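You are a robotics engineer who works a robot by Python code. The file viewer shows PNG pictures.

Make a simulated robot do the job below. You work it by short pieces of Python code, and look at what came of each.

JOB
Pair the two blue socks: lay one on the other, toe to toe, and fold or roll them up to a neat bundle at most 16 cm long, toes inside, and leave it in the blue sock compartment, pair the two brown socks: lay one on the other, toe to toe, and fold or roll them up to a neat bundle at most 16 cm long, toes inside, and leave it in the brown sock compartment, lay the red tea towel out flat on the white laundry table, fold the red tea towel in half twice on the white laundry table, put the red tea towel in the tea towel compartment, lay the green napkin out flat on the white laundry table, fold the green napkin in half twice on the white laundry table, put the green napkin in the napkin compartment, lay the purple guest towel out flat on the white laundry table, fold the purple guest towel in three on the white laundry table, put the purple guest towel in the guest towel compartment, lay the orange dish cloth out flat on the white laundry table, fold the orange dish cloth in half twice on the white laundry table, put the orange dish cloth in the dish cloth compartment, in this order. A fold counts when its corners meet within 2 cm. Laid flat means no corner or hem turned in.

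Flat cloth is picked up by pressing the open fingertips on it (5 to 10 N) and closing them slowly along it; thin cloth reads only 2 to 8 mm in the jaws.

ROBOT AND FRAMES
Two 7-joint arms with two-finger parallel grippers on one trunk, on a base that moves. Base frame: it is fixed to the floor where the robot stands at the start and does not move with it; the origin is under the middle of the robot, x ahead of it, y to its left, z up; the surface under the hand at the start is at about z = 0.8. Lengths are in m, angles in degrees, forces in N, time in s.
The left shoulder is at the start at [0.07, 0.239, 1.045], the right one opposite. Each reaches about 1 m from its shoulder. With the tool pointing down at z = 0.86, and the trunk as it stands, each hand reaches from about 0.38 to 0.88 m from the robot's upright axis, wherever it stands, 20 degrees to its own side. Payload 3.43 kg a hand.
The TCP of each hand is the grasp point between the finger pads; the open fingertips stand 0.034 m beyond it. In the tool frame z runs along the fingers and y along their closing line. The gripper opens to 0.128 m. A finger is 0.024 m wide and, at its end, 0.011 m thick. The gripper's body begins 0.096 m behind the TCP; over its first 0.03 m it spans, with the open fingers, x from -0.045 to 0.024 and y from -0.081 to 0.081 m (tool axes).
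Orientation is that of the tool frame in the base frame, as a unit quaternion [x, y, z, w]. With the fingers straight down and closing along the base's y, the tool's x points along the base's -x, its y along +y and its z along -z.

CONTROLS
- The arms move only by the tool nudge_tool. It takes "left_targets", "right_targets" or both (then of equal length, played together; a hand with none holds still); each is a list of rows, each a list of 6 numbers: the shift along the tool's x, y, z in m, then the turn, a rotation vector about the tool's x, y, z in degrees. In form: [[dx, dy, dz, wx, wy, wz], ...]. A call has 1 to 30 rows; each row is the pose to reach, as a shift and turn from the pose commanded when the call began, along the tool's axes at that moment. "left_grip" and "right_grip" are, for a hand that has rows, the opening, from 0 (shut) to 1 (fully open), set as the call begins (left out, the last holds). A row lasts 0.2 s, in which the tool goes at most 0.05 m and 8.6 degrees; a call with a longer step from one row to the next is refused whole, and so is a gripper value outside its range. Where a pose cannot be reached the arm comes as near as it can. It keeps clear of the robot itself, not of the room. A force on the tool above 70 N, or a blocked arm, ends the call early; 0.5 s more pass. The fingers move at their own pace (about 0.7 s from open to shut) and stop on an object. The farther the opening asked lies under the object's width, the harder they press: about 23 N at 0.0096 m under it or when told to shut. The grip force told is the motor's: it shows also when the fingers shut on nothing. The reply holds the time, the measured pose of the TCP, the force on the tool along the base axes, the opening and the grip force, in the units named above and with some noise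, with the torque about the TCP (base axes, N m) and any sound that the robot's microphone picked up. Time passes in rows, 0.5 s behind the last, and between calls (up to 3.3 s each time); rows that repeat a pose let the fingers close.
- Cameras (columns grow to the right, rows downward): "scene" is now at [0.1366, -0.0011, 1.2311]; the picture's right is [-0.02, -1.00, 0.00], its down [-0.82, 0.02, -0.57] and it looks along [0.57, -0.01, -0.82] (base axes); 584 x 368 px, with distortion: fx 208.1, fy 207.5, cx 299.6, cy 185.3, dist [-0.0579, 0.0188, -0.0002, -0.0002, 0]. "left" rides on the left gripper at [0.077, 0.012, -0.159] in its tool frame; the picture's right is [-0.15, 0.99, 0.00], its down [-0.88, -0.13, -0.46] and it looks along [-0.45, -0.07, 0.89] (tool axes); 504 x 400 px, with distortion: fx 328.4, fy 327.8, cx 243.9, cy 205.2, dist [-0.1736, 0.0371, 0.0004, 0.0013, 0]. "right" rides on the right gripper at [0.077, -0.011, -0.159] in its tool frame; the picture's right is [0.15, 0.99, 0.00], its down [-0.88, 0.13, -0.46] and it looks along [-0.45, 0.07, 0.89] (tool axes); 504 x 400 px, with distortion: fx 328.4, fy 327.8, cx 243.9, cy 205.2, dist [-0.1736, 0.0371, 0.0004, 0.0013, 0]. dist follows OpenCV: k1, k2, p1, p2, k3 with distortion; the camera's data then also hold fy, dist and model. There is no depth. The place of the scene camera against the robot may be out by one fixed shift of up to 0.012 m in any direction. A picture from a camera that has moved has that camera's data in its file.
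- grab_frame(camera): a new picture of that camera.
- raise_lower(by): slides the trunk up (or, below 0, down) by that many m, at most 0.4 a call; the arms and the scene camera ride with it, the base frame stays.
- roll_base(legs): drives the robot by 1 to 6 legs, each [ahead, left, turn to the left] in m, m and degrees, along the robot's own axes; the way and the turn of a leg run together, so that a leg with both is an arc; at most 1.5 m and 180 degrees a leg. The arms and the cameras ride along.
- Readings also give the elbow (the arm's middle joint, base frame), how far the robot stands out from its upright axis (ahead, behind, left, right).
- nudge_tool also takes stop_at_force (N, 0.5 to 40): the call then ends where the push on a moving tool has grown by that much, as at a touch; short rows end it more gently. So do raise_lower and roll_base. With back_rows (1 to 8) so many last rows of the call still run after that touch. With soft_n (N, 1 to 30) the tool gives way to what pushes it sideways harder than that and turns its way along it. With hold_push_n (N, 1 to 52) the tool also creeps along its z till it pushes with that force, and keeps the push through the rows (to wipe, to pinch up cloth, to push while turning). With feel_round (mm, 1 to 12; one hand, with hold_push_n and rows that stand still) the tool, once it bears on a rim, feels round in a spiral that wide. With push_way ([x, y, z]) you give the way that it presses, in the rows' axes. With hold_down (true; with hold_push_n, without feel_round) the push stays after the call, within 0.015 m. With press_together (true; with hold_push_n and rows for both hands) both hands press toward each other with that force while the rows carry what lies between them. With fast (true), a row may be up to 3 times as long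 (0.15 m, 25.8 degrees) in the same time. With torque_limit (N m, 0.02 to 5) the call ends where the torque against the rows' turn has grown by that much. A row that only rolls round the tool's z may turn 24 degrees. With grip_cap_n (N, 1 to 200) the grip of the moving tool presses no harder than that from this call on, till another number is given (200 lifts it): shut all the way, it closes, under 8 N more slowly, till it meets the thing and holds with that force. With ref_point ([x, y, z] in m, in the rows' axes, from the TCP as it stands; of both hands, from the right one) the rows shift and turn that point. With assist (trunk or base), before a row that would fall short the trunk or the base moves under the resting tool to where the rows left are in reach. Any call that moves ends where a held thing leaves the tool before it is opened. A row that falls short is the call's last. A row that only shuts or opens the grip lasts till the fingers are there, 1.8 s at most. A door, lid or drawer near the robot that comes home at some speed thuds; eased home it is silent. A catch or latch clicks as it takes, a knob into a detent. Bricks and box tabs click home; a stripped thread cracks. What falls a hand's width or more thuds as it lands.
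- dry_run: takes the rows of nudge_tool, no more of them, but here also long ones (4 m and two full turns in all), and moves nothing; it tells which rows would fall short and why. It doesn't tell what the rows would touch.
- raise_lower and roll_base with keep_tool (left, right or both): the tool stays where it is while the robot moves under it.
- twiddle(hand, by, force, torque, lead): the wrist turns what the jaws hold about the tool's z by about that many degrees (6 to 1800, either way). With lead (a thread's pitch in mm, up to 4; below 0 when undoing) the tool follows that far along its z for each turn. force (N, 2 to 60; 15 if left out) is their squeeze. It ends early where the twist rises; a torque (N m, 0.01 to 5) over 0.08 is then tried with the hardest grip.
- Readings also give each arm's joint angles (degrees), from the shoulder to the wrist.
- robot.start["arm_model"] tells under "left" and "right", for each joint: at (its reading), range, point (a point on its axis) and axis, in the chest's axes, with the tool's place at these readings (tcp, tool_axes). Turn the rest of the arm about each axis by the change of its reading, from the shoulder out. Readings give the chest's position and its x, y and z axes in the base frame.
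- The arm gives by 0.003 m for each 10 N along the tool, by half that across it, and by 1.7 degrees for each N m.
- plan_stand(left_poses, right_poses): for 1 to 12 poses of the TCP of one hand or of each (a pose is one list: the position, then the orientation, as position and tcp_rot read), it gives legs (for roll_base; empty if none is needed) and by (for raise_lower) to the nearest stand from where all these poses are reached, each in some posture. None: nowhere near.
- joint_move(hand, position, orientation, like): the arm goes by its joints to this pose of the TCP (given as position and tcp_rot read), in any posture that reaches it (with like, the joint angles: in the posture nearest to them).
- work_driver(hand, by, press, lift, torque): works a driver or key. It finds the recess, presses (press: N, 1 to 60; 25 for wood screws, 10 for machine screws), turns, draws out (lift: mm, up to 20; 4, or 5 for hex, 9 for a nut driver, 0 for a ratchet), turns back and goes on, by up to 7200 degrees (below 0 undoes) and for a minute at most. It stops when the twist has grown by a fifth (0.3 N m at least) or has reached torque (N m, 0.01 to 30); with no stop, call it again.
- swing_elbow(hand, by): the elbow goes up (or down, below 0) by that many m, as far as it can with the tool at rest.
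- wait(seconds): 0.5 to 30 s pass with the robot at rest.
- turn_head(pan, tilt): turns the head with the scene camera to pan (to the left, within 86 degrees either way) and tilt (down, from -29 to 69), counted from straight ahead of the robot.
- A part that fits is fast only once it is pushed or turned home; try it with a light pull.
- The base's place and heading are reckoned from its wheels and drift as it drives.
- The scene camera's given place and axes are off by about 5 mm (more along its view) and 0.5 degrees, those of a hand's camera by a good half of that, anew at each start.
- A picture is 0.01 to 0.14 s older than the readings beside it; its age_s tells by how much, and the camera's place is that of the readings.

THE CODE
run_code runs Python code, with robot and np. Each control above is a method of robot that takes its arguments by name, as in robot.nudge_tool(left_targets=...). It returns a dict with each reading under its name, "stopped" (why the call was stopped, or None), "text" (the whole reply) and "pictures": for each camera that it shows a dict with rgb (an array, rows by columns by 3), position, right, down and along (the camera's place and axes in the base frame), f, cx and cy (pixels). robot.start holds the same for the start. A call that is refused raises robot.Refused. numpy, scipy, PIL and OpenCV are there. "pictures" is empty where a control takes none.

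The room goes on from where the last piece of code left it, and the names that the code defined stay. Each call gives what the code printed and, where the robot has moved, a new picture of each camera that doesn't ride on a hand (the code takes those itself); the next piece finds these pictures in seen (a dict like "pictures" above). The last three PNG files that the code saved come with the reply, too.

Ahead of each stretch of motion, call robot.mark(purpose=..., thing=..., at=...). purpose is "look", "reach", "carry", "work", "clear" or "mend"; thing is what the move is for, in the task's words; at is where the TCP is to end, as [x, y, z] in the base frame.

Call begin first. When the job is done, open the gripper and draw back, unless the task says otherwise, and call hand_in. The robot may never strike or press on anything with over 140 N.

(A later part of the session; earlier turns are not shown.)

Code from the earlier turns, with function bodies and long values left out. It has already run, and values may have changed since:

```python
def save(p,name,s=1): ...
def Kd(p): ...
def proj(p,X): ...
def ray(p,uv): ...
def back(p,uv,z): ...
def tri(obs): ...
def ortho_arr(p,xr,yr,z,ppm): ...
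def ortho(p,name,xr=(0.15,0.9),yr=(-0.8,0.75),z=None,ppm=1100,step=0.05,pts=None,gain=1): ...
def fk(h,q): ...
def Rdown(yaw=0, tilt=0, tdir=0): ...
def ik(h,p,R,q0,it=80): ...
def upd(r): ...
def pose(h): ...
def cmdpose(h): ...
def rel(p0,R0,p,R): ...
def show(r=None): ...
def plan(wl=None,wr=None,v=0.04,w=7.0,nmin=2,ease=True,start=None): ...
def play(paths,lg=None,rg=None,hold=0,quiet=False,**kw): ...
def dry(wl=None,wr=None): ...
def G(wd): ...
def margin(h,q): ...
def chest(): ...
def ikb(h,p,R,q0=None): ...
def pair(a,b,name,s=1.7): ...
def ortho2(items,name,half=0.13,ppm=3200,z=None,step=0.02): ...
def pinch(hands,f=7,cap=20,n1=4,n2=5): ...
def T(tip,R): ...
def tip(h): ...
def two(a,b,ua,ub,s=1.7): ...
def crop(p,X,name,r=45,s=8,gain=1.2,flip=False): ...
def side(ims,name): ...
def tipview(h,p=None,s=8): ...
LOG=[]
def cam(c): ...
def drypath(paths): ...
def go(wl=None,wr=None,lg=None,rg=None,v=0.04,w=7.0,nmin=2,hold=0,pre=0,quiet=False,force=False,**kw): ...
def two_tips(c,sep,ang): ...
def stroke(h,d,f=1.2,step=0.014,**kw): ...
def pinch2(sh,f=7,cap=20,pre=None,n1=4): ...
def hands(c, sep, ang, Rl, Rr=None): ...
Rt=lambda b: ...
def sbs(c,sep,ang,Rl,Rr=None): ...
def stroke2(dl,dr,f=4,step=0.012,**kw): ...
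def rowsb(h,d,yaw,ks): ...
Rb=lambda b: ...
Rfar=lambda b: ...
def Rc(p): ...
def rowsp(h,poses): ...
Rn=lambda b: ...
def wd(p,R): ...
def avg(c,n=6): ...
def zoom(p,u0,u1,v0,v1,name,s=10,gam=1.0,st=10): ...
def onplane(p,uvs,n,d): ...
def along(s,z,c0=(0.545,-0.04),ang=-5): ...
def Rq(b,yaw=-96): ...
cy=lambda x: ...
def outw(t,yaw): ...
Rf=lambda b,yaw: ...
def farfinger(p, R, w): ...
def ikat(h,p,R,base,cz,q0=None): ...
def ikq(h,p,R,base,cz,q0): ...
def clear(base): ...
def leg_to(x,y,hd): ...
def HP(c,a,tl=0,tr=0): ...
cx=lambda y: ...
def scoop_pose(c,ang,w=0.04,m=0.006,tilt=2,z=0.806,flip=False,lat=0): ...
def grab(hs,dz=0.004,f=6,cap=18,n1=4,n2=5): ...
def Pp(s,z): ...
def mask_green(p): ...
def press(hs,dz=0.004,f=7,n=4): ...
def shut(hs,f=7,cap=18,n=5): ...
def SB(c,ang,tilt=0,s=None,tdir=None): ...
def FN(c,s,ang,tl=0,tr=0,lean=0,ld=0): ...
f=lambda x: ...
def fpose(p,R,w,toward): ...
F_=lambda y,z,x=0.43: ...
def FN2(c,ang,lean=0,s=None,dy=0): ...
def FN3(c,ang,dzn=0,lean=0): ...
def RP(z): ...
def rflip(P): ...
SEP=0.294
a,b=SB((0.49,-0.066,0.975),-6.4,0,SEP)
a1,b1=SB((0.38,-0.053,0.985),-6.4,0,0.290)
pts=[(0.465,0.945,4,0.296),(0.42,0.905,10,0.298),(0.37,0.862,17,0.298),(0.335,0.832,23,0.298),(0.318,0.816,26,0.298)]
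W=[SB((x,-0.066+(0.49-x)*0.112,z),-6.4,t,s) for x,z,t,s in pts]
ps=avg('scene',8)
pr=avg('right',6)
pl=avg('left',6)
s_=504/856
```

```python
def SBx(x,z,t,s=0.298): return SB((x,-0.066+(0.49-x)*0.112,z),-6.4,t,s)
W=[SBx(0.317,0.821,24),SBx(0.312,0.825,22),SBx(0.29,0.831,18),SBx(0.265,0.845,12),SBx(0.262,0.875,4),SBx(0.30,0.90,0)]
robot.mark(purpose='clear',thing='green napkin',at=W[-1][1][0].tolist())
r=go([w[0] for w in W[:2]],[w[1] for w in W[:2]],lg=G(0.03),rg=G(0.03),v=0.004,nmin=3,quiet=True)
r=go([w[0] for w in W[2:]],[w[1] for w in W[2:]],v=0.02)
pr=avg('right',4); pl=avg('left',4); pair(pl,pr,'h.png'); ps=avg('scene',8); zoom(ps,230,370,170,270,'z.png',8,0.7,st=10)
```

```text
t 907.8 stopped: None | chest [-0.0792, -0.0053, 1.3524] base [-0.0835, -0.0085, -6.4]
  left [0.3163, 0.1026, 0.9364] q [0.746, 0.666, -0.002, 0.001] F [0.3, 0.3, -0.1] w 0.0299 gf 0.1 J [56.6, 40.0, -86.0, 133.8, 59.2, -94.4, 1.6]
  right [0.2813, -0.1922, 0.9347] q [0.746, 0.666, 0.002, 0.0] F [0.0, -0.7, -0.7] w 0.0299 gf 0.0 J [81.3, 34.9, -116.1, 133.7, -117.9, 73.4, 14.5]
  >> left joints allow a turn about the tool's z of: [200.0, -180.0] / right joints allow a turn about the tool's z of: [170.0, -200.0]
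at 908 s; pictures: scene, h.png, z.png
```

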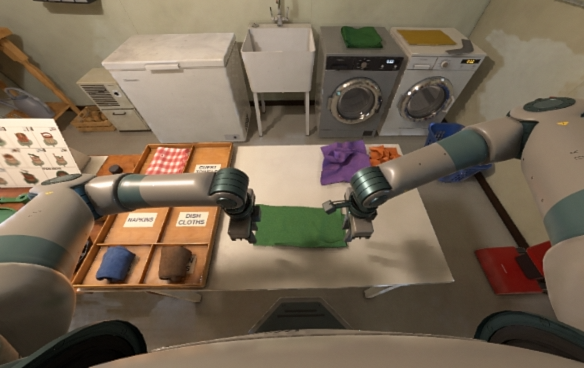

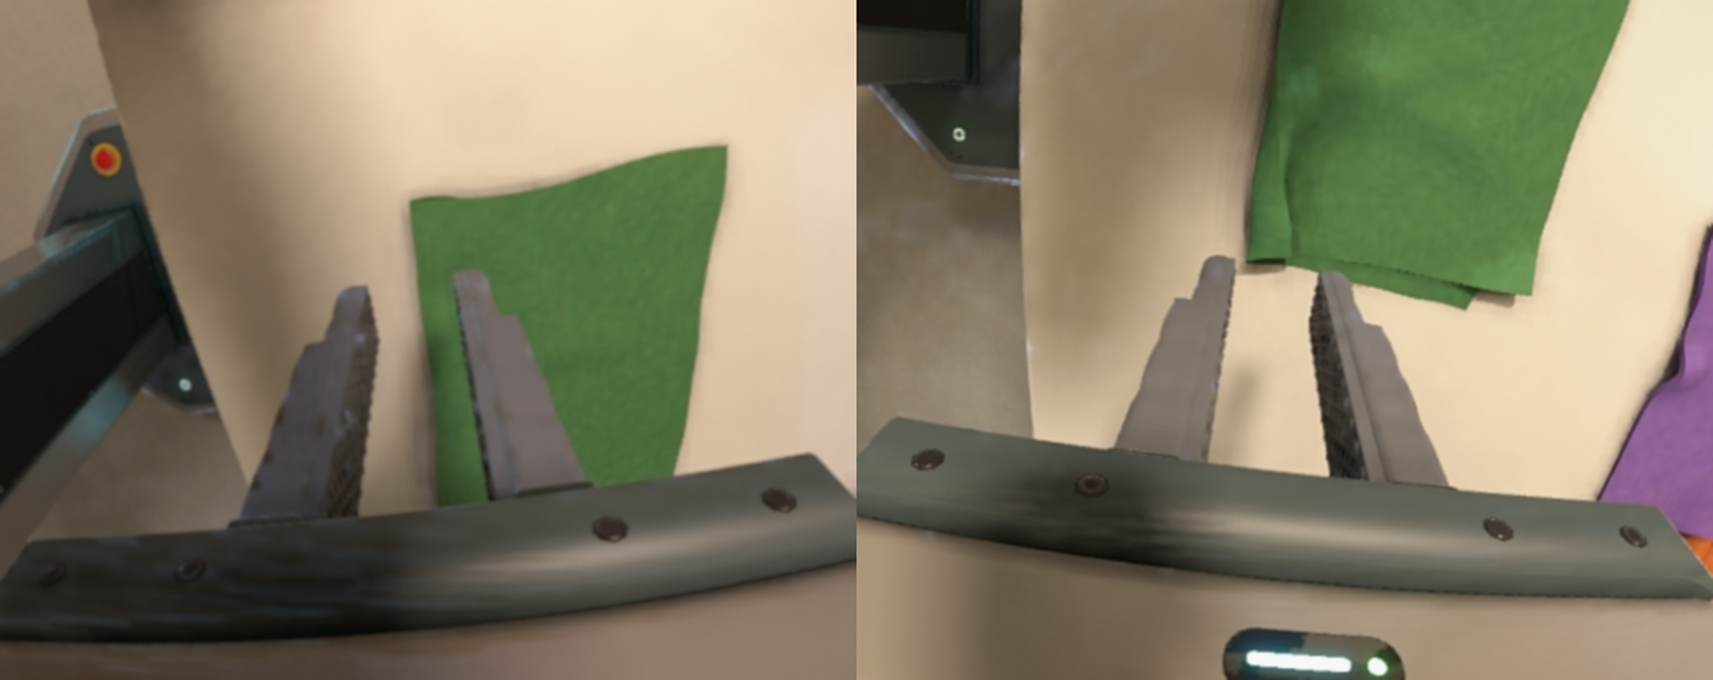

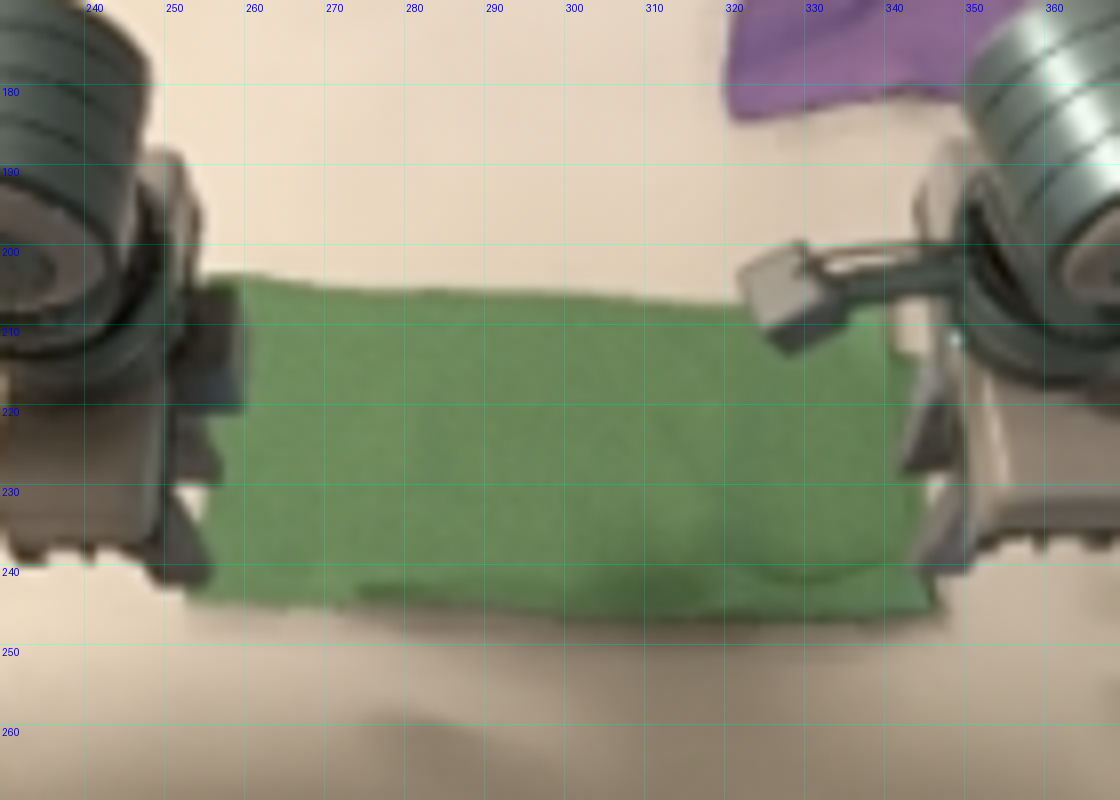

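```python
pr=avg('right',8); pl=avg('left',8)
zoom(pr,215,415,60,200,'z.png',7,0.7); zoom(pl,230,440,70,170,'z2.png',6,0.7)
ortho(pr,'o.png',xr=(0.22,0.5),yr=(-0.28,-0.02),z=0.802,ppm=3500,step=0.02,gain=1.3)
print(back(pl,[(412*s_,201*s_),(727*s_,146*s_)],0.802))
```

```text
[[0.322  0.1203 0.802 ]
 [0.4919 0.1105 0.802 ]]
at 908 s; pictures: z.png, z2.png, o.png
```

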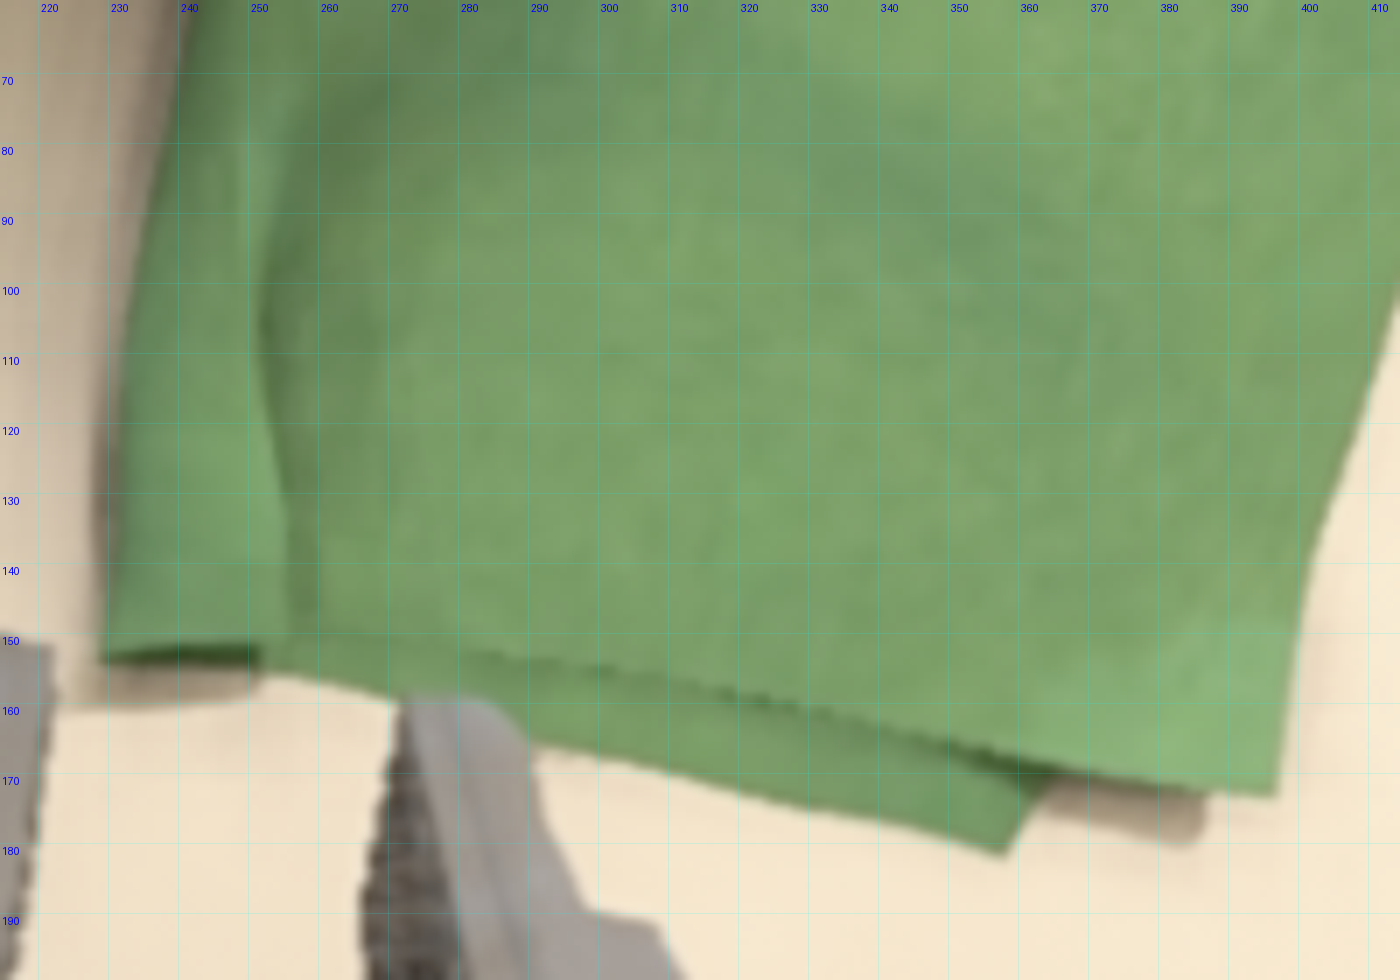

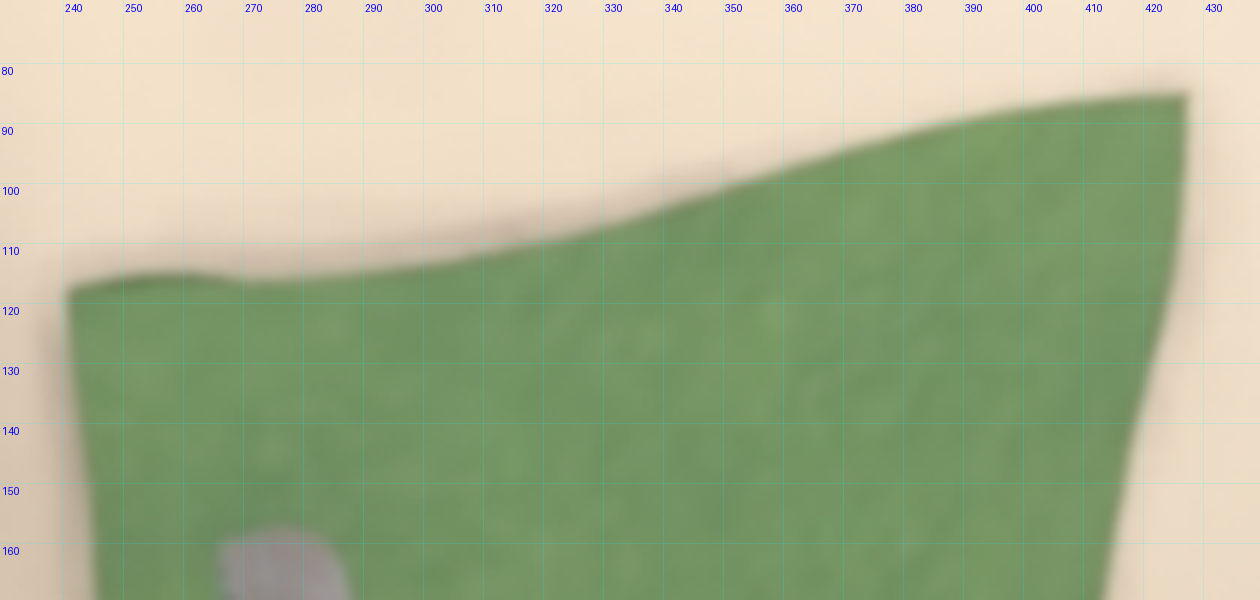

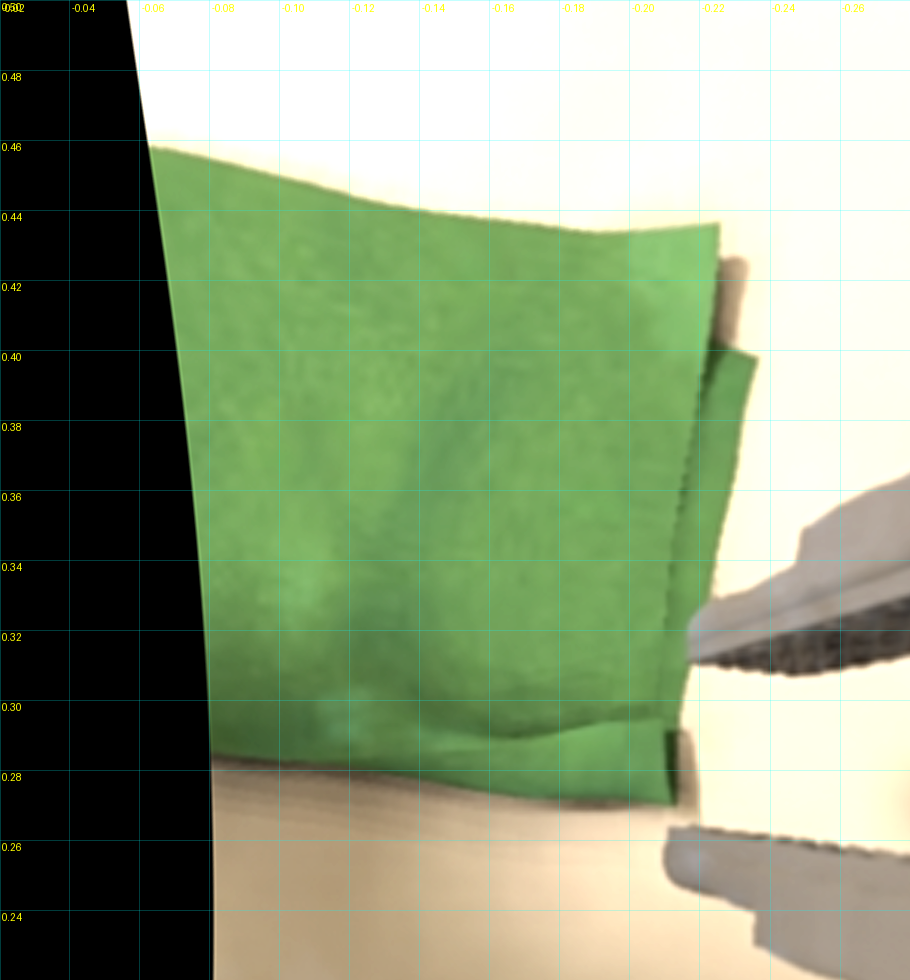

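```python
RA=Rdown(-190,18,170)   # right: camera on the far side, tips lean toward the robot
LA=Rdown(-6,18,-6)      # left: camera toward the robot, tips lean away
wr=[T((0.31,-0.215,0.89),Rdown(-130,6,170)),T((0.37,-0.24,0.86),Rdown(-180,15,170)),T((0.377,-0.237,0.83),RA)]
wl=[T((0.30,0.03,0.90),Rdown(-65,5,-6)),T((0.29,-0.10,0.885),Rdown(-20,14,-6)),T((0.32,-0.183,0.845),LA)]
pa=plan(wl,wr,0.035,7); print(drypath(pa))
pa2=plan(wl+[T((0.334,-0.185,0.806),LA)],wr+[T((0.377,-0.237,0.806),RA)],0.035,7); print(drypath(pa2))
```

```text
True
True
at 908 s; pictures: scene
```

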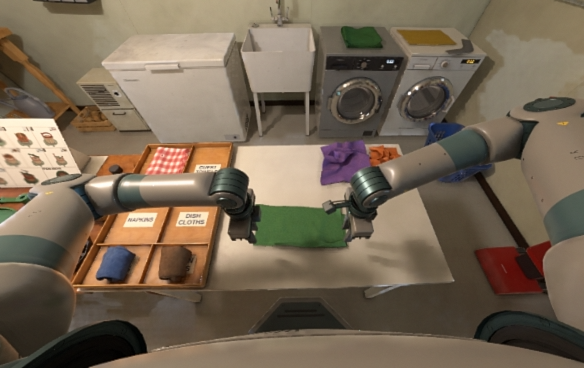

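```python
robot.mark(purpose='mend',thing='green napkin',at=wr[-1][0].tolist())
r=go(wl,wr,lg=0,rg=0,v=0.035)
pr=avg('right',4); pl=avg('left',4); pair(pl,pr,'h.png')
```

```text
t 912.2 stopped: None | chest [-0.0796, -0.0077, 1.3528] base [-0.0835, -0.0085, -6.4]
  left [0.3094, -0.1814, 0.8741] q [0.053, 0.986, -0.005, 0.159] F [0.6, 0.1, -0.5] w 0.0 gf 0.1 J [54.3, -1.6, -98.4, 105.3, 36.1, -99.4, 107.0]
  right [0.3878, -0.2382, 0.8618] q [0.984, -0.083, -0.157, -0.01] F [-0.7, 0.0, -0.2] w 0.0 gf 18.6 J [72.4, 33.9, -106.2, 96.2, -91.3, 73.5, 65.5]
  >> left joints allow a turn about the tool's z of: [310.0, -100.0] / right joints allow a turn about the tool's z of: [100.0, -230.0]
at 912 s; pictures: scene, h.png
```

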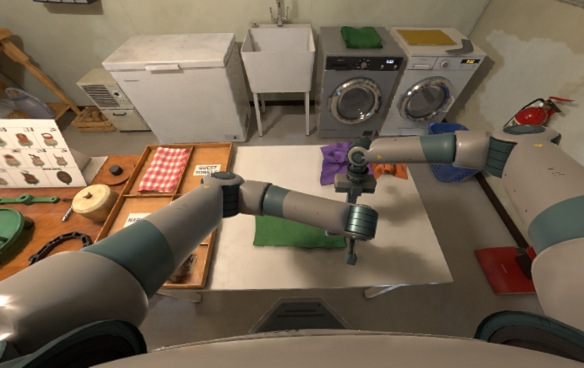

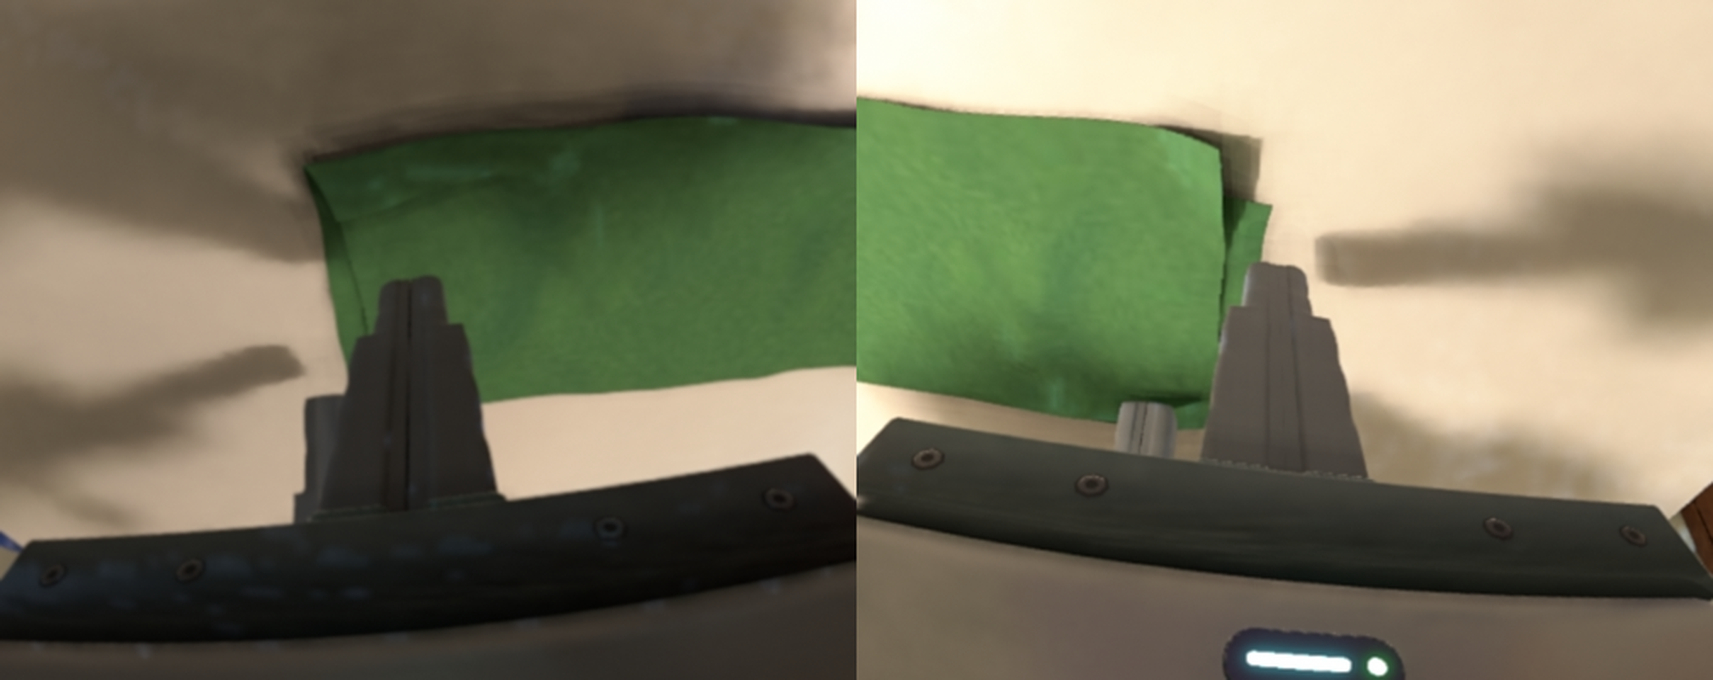

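```python
pl=avg('left',8); pr=avg('right',8)
zoom(pl,165,345,55,215,'z.png',6,0.55); zoom(pr,170,290,60,180,'z2.png',8,0.8)
prev=[x for x in LOG if x[0]=='right' and 907<x[1]<909][-1][2]
globals().update(pr_prev=prev)
print([(x[0],x[1]) for x in LOG[-8:]])
```

```text
[('right', 912.2), ('right', 912.2), ('right', 912.2), ('right', 912.2), ('right', 912.2), ('right', 912.2), ('right', 912.2), ('right', 912.2)]
at 912 s; pictures: z.png, z2.png
```

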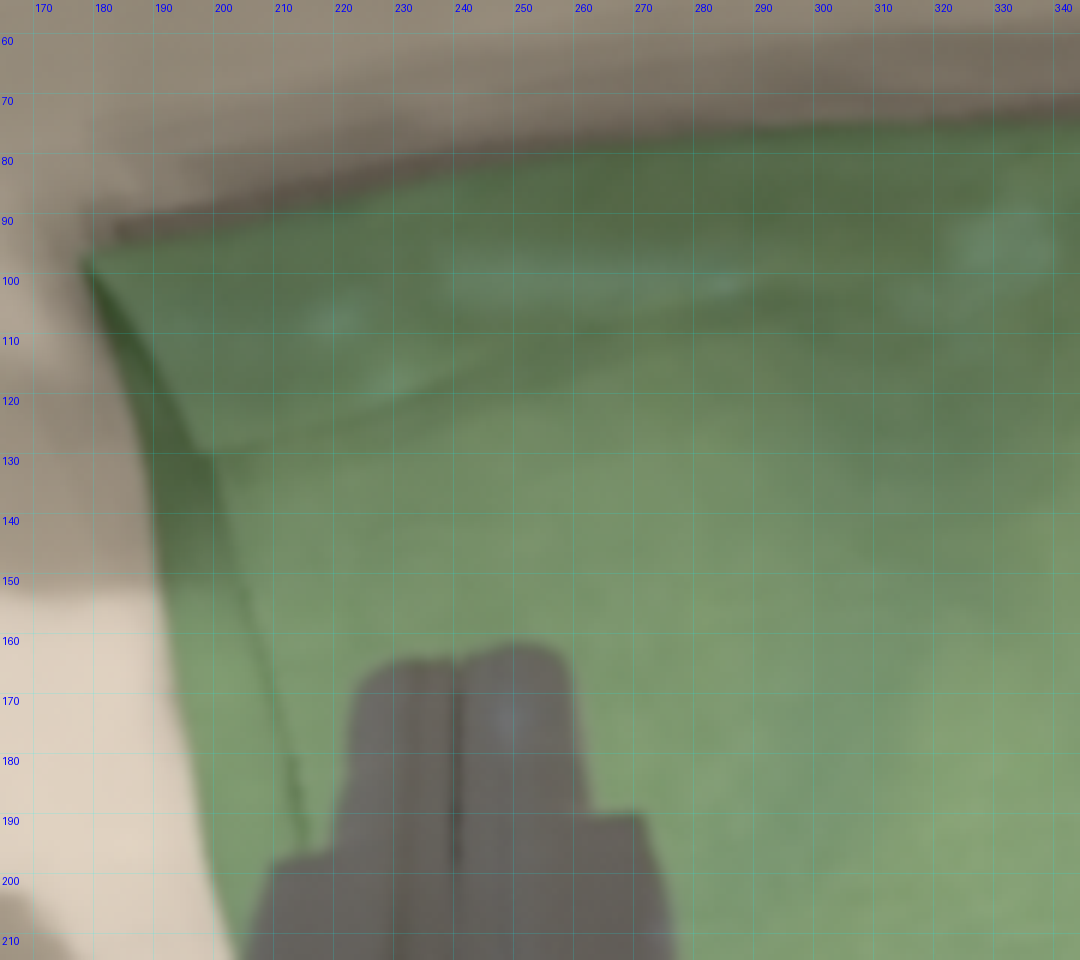

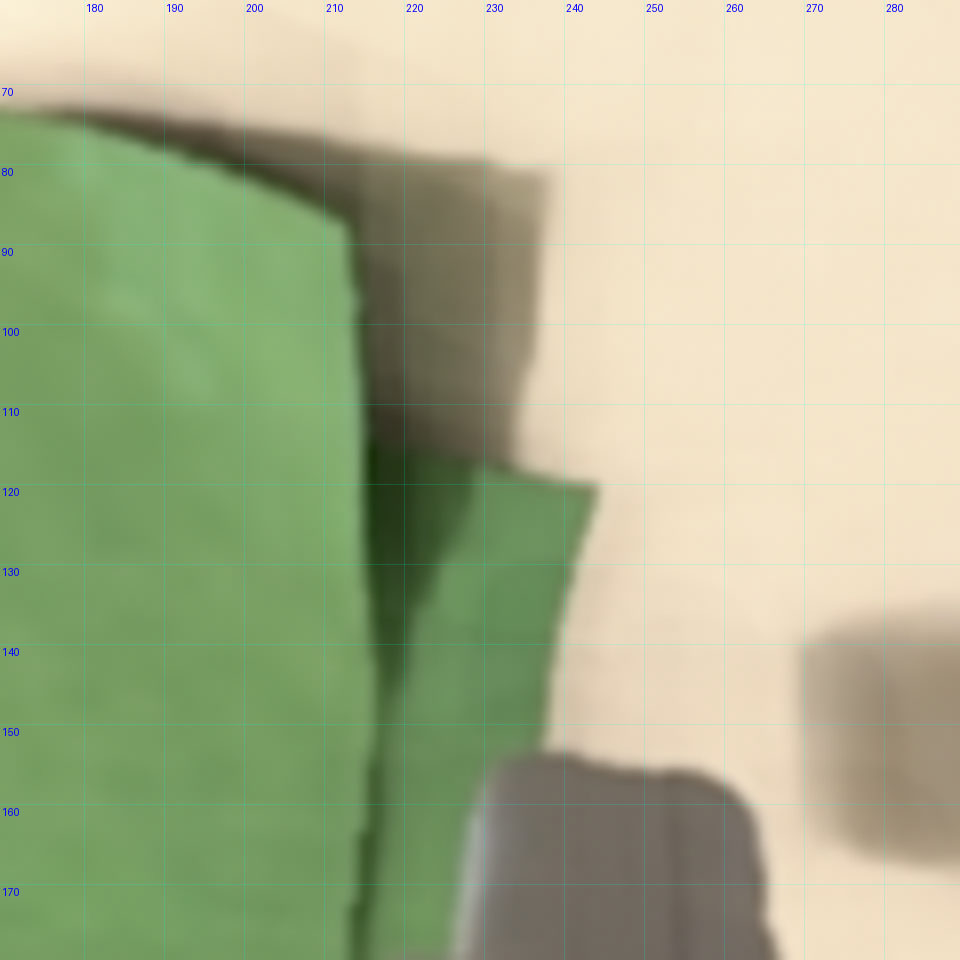

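```python
for n,l in (('apex',[(pl,(178,97)),(pr_prev,(228.5,154))]),('c',[(pl,(197,130)),(pr_prev,(256,150.5))]),('top',[(pr,(212.5,87.5)),(pr_prev,(397,173))]),('bot',[(pr,(244.5,120)),(pr_prev,(358,182))])):
    print(n,tri(l))
print(back(pr,[(244.5,120),(238,152),(216,150),(213,178)],0.802))
print(back(pl,[(200,131),(208,162),(215,195),(191,152),(203,213)],0.803))
print(tip('left'),tip('right'))
```

```text
apex (array([ 0.2699, -0.2087,  0.8123]), [0.0007, 0.0007])
c (array([ 0.2944, -0.2042,  0.8145]), [0.0003, 0.0003])
top (array([ 0.4296, -0.2207,  0.8148]), [0.0005, 0.0005])
bot (array([ 0.3988, -0.2378,  0.7995]), [0.0002, 0.0002])
[[ 0.4002 -0.2381  0.802 ]
 [ 0.3744 -0.2329  0.802 ]
 [ 0.3761 -0.2175  0.802 ]
 [ 0.3501 -0.2131  0.802 ]]
[[ 0.3022 -0.205   0.803 ]
 [ 0.3295 -0.208   0.803 ]
 [ 0.3631 -0.213   0.803 ]
 [ 0.3172 -0.2171  0.803 ]
 [ 0.3803 -0.2292  0.803 ]]
[ 0.32   -0.1823  0.8418] [ 0.3774 -0.2366  0.8295]
at 912 s; pictures: none, as the robot has not moved
```

```python
r=go([T((0.334,-0.190,0.8095),LA)],[T((0.378,-0.2335,0.8085),RA)],v=0.015,quiet=True)
r=press(['left','right'],dz=0.003,f=5,n=4)
r=stroke2((-0.024,0.0),(0,0),f=5,step=0.006)
pr=avg('right',4); pl=avg('left',4); pair(pl,pr,'h.png')
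```

```text
left [ 0.326  -0.1894  0.8385] F [-2.1  1.2  8.6] mean [-0.71  0.64  4.67] tq [0.06 0.05 0.  ] centre of pressure 0.0025 0.0022 zaxis [ 0.3108 -0.0322 -0.9499]
right [ 0.3882 -0.2348  0.8371] F [1.9 0.  6. ] mean [ 0.97 -0.14  5.66] tq [ 0.01 -0.07 -0.01] centre of pressure 0.0009 0.0017 zaxis [-0.3042  0.0583 -0.9508]
t 915.7 stopped: None | chest [-0.0796, -0.0056, 1.3549] base [-0.0835, -0.0085, -6.4]
  left [0.3062, -0.1914, 0.8379] q [0.051, 0.986, -0.009, 0.159] F [4.3, 0.5, 11.2] w 0.0 gf 0.1 J [51.6, -2.3, -100.5, 100.4, 33.0, -95.0, 106.2]
  right [0.3881, -0.2347, 0.8371] q [0.984, -0.087, -0.158, -0.017] F [-0.6, 0.4, 5.4] w 0.0 gf 17.8 J [69.9, 33.0, -106.2, 93.5, -92.3, 71.5, 64.4]
  >> left joints allow a turn about the tool's z of: [310.0, -100.0] / right joints allow a turn about the tool's z of: [110.0, -230.0]
at 916 s; pictures: scene, h.png
```

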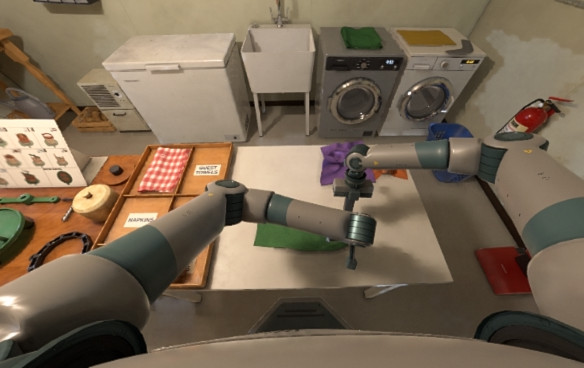

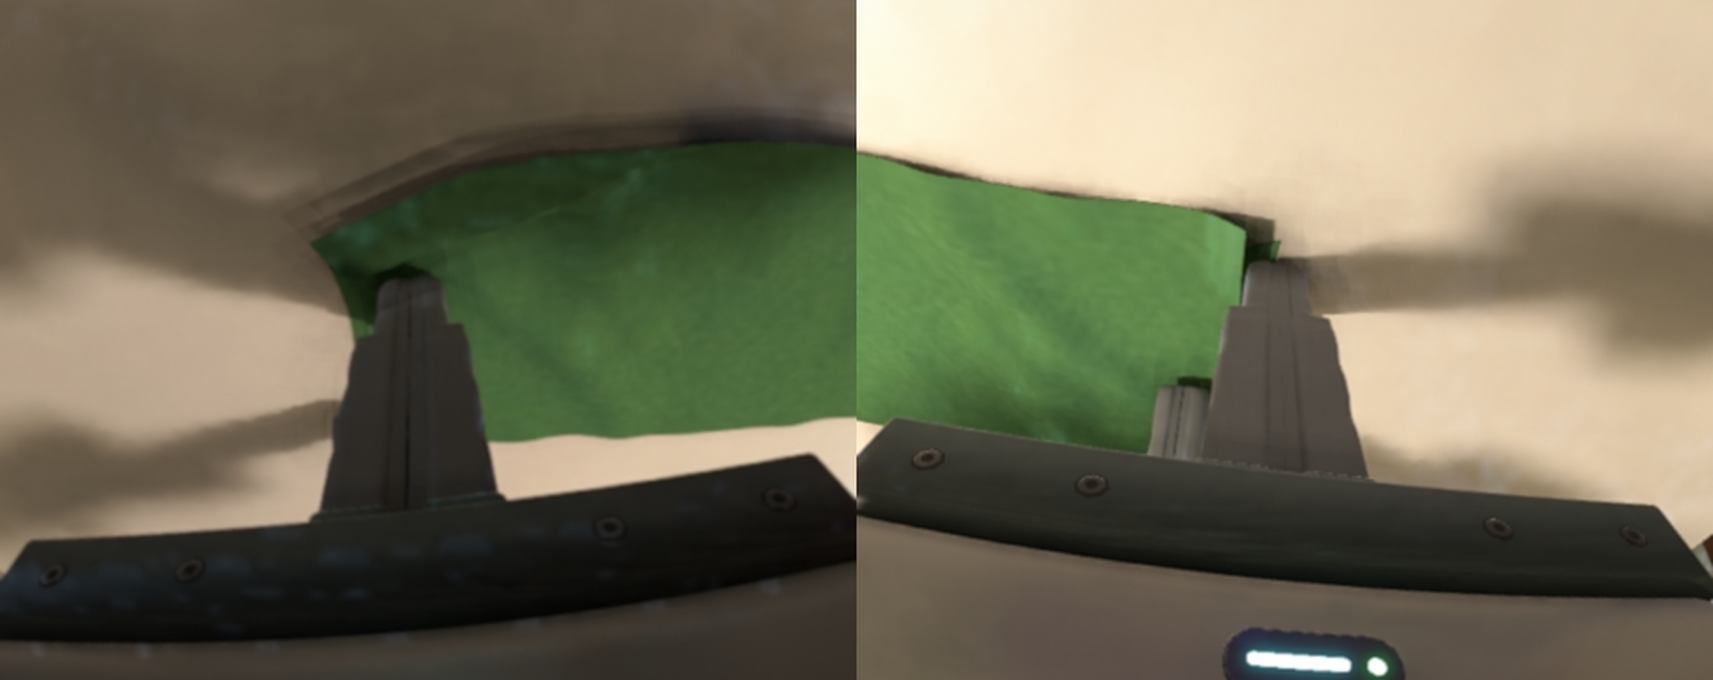

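```python
pl=avg('left',8); pr=avg('right',8)
zoom(pl,160,400,60,220,'z.png',5,0.5); zoom(pr,150,290,105,260,'z2.png',7,0.8)
print(back(pr,[((1245-857)*s_,230*s_)],0.8148),back(pr,[((1281-857)*s_,240*s_)],0.802))
```

```text
[[ 0.4115 -0.2278  0.8148]] [[ 0.3988 -0.2386  0.802 ]]
at 916 s; pictures: z.png, z2.png
```

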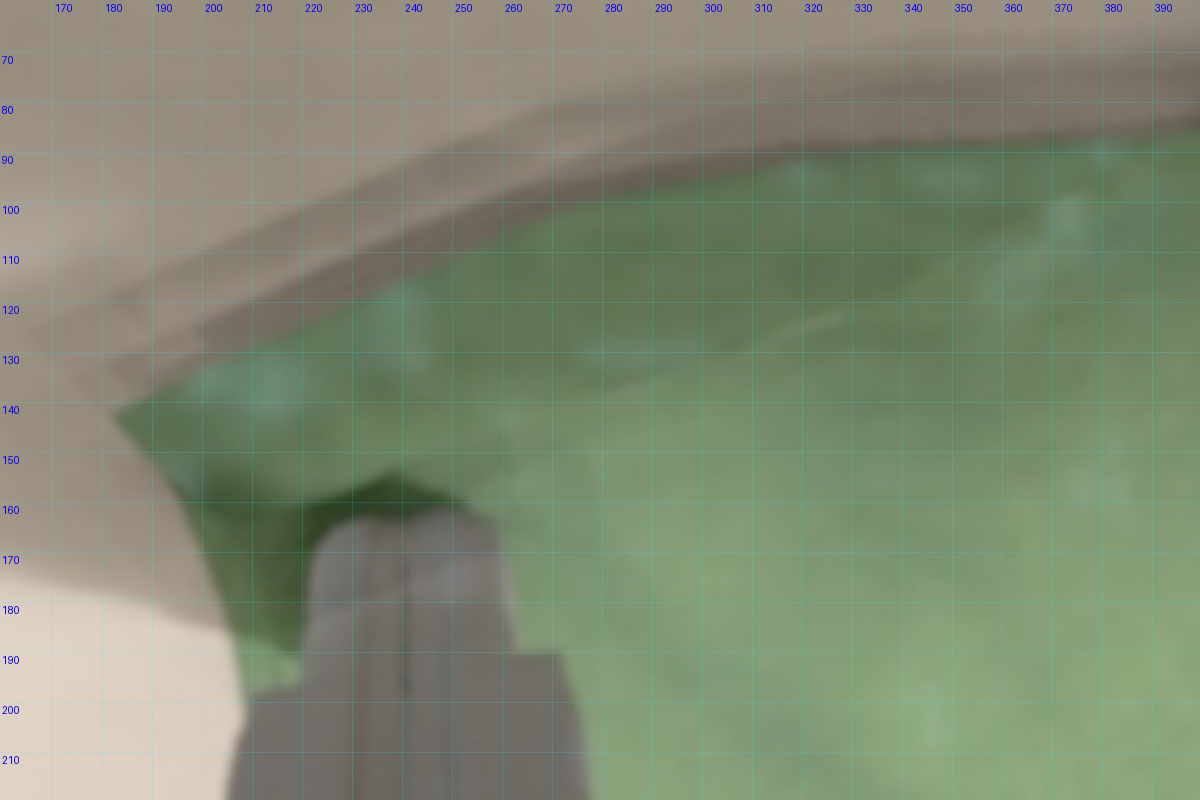

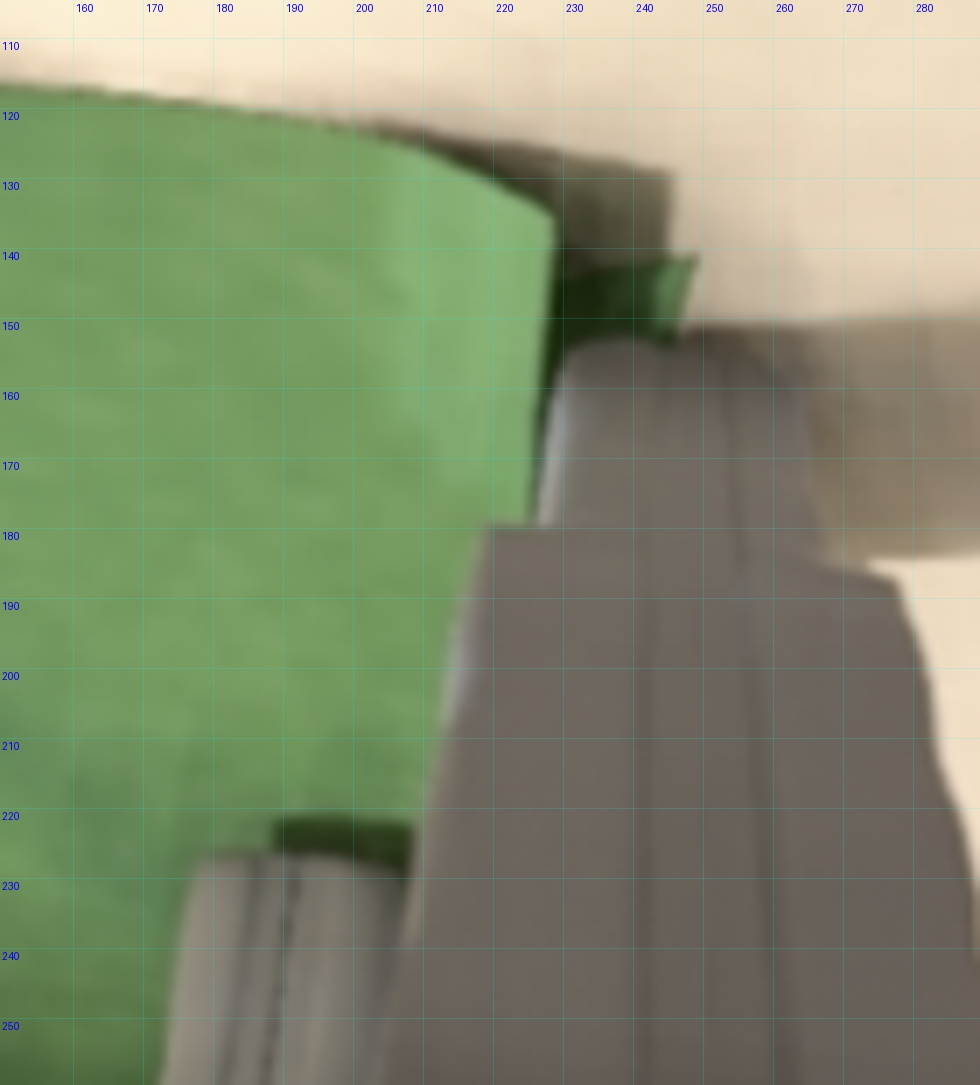

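```python
r=stroke2((-0.012,0.0),(0,0),f=4.5,step=0.004)
pl=avg('left',4); pr=avg('right',4)
print(back(pr,[((1281-857)*s_,240*s_)],0.802)); pair(pl,pr,'h0.png')
t0=tip('left'); print(t0)
r=go(wl=[T((t0[0]-0.003,-0.193,0.812),LA),T((t0[0]-0.03,-0.193,0.8125),LA)],v=0.008)
pl=avg('left',4); pr=avg('right',4); pair(pl,pr,'h.png')
```

```text
t 916.9 stopped: None | chest [-0.0789, -0.0072, 1.3542] base [-0.0836, -0.0085, -6.4]
  left [0.2938, -0.1894, 0.8371] q [0.051, 0.986, -0.009, 0.159] F [3.5, -0.8, 8.8] w 0.0 gf 0.1 J [50.8, -2.6, -100.9, 101.6, 32.4, -96.2, 107.2]
  right [0.3861, -0.2354, 0.8382] q [0.984, -0.087, -0.158, -0.017] F [-0.8, -0.4, 3.2] w 0.0 gf 18.3 J [69.9, 33.0, -106.3, 93.6, -92.3, 71.5, 64.5]
  >> left joints allow a turn about the tool's z of: [310.0, -100.0] / right joints allow a turn about the tool's z of: [110.0, -230.0]
[[ 0.3982 -0.2387  0.802 ]]
[ 0.3044 -0.1906  0.8048]
t 918.5 stopped: None | chest [-0.0788, -0.0076, 1.3542] base [-0.0835, -0.0085, -6.4]
  left [0.2617, -0.1908, 0.8444] q [0.052, 0.986, -0.007, 0.156] F [-0.1, 0.1, -0.2] w 0.0 gf 0.0 J [49.0, -4.0, -101.4, 104.3, 31.6, -99.9, 109.6]
  right [0.3864, -0.2357, 0.8382] q [0.984, -0.087, -0.158, -0.017] F [1.3, 0.0, 2.2] w 0.0 gf 18.4 J [69.9, 33.0, -106.3, 93.6, -92.3, 71.6, 64.5]
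  >> left joints allow a turn about the tool's z of: [310.0, -100.0]
at 918 s; pictures: scene, h0.png, h.png
```

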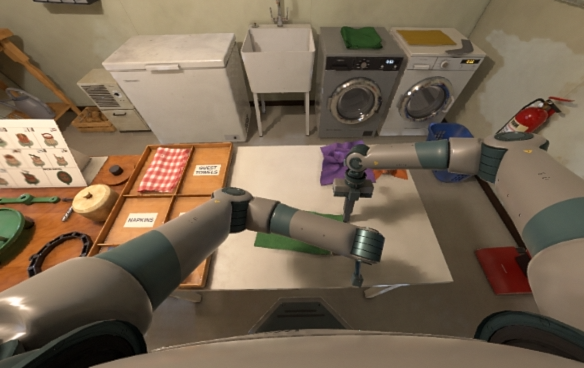

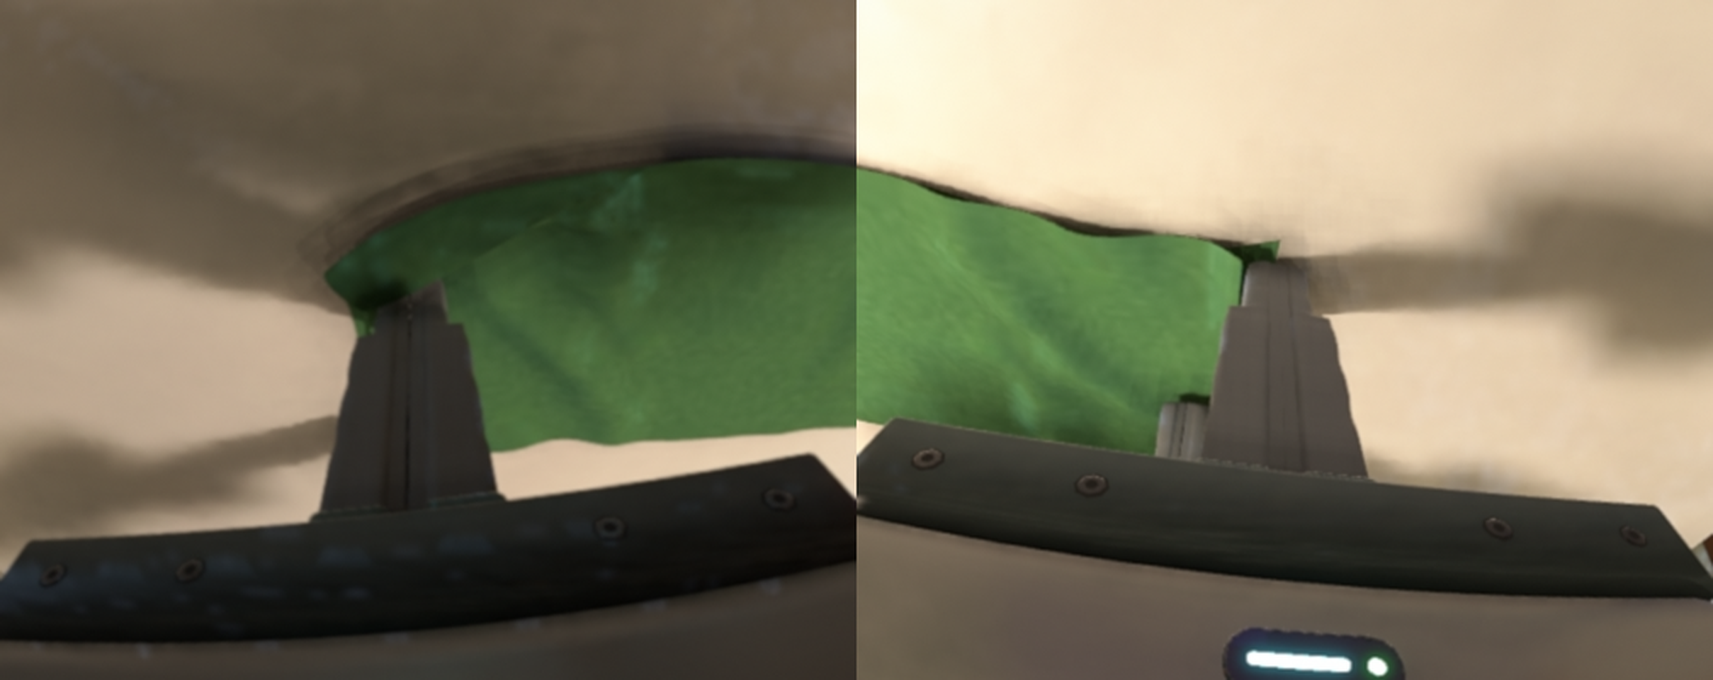

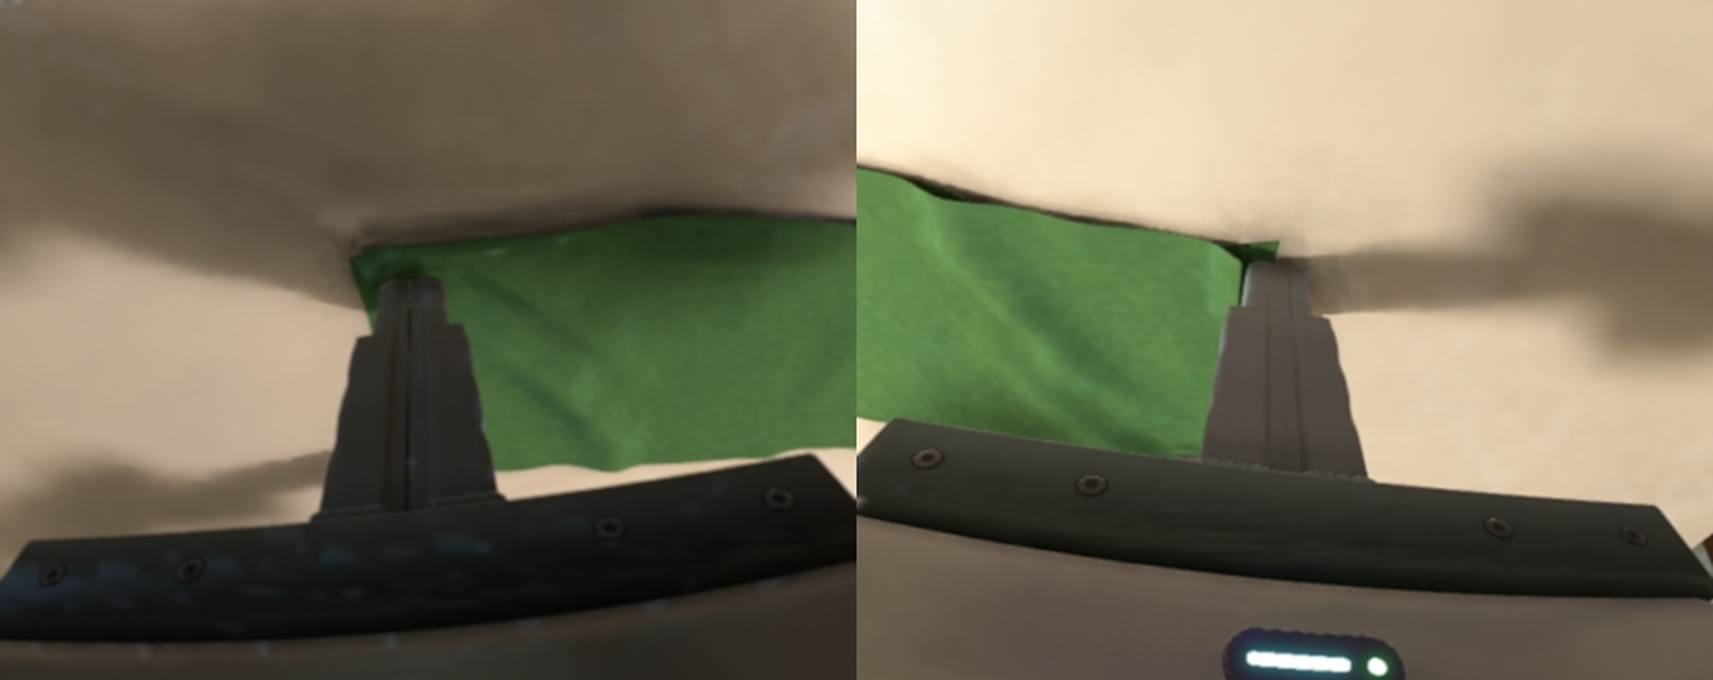

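```python
for z in (0.803,0.812,0.82): print(z,back(pl,[(350*s_,257*s_),(450*s_,242*s_),(600*s_,228*s_),(700*s_,215*s_)],z).round(4).tolist())
r=go(wl=[T((0.263,-0.189,0.8115),LA)],v=0.008,quiet=True)
r=press(['left'],dz=0.006,f=5,n=4)
pl=avg('left',4); save(pl,'l.png',2)
```

```text
0.803 [[0.2502, -0.2091, 0.803], [0.2539, -0.1726, 0.803], [0.2619, -0.1181, 0.803], [0.2653, -0.0798, 0.803]]
0.812 [[0.2444, -0.2068, 0.812], [0.2478, -0.1722, 0.812], [0.2555, -0.1207, 0.812], [0.2586, -0.0844, 0.812]]
0.82 [[0.2392, -0.2048, 0.82], [0.2425, -0.172, 0.82], [0.2498, -0.123, 0.82], [0.2528, -0.0885, 0.82]]
left [ 0.2545 -0.1894  0.8377] F [-0.6  1.2  6.4] mean [-1.23  0.8   6.87] tq [0.02 0.05 0.  ] centre of pressure -0.0046 -0.0032 zaxis [ 0.3052 -0.0316 -0.9518]
at 920 s; pictures: scene, l.png
```

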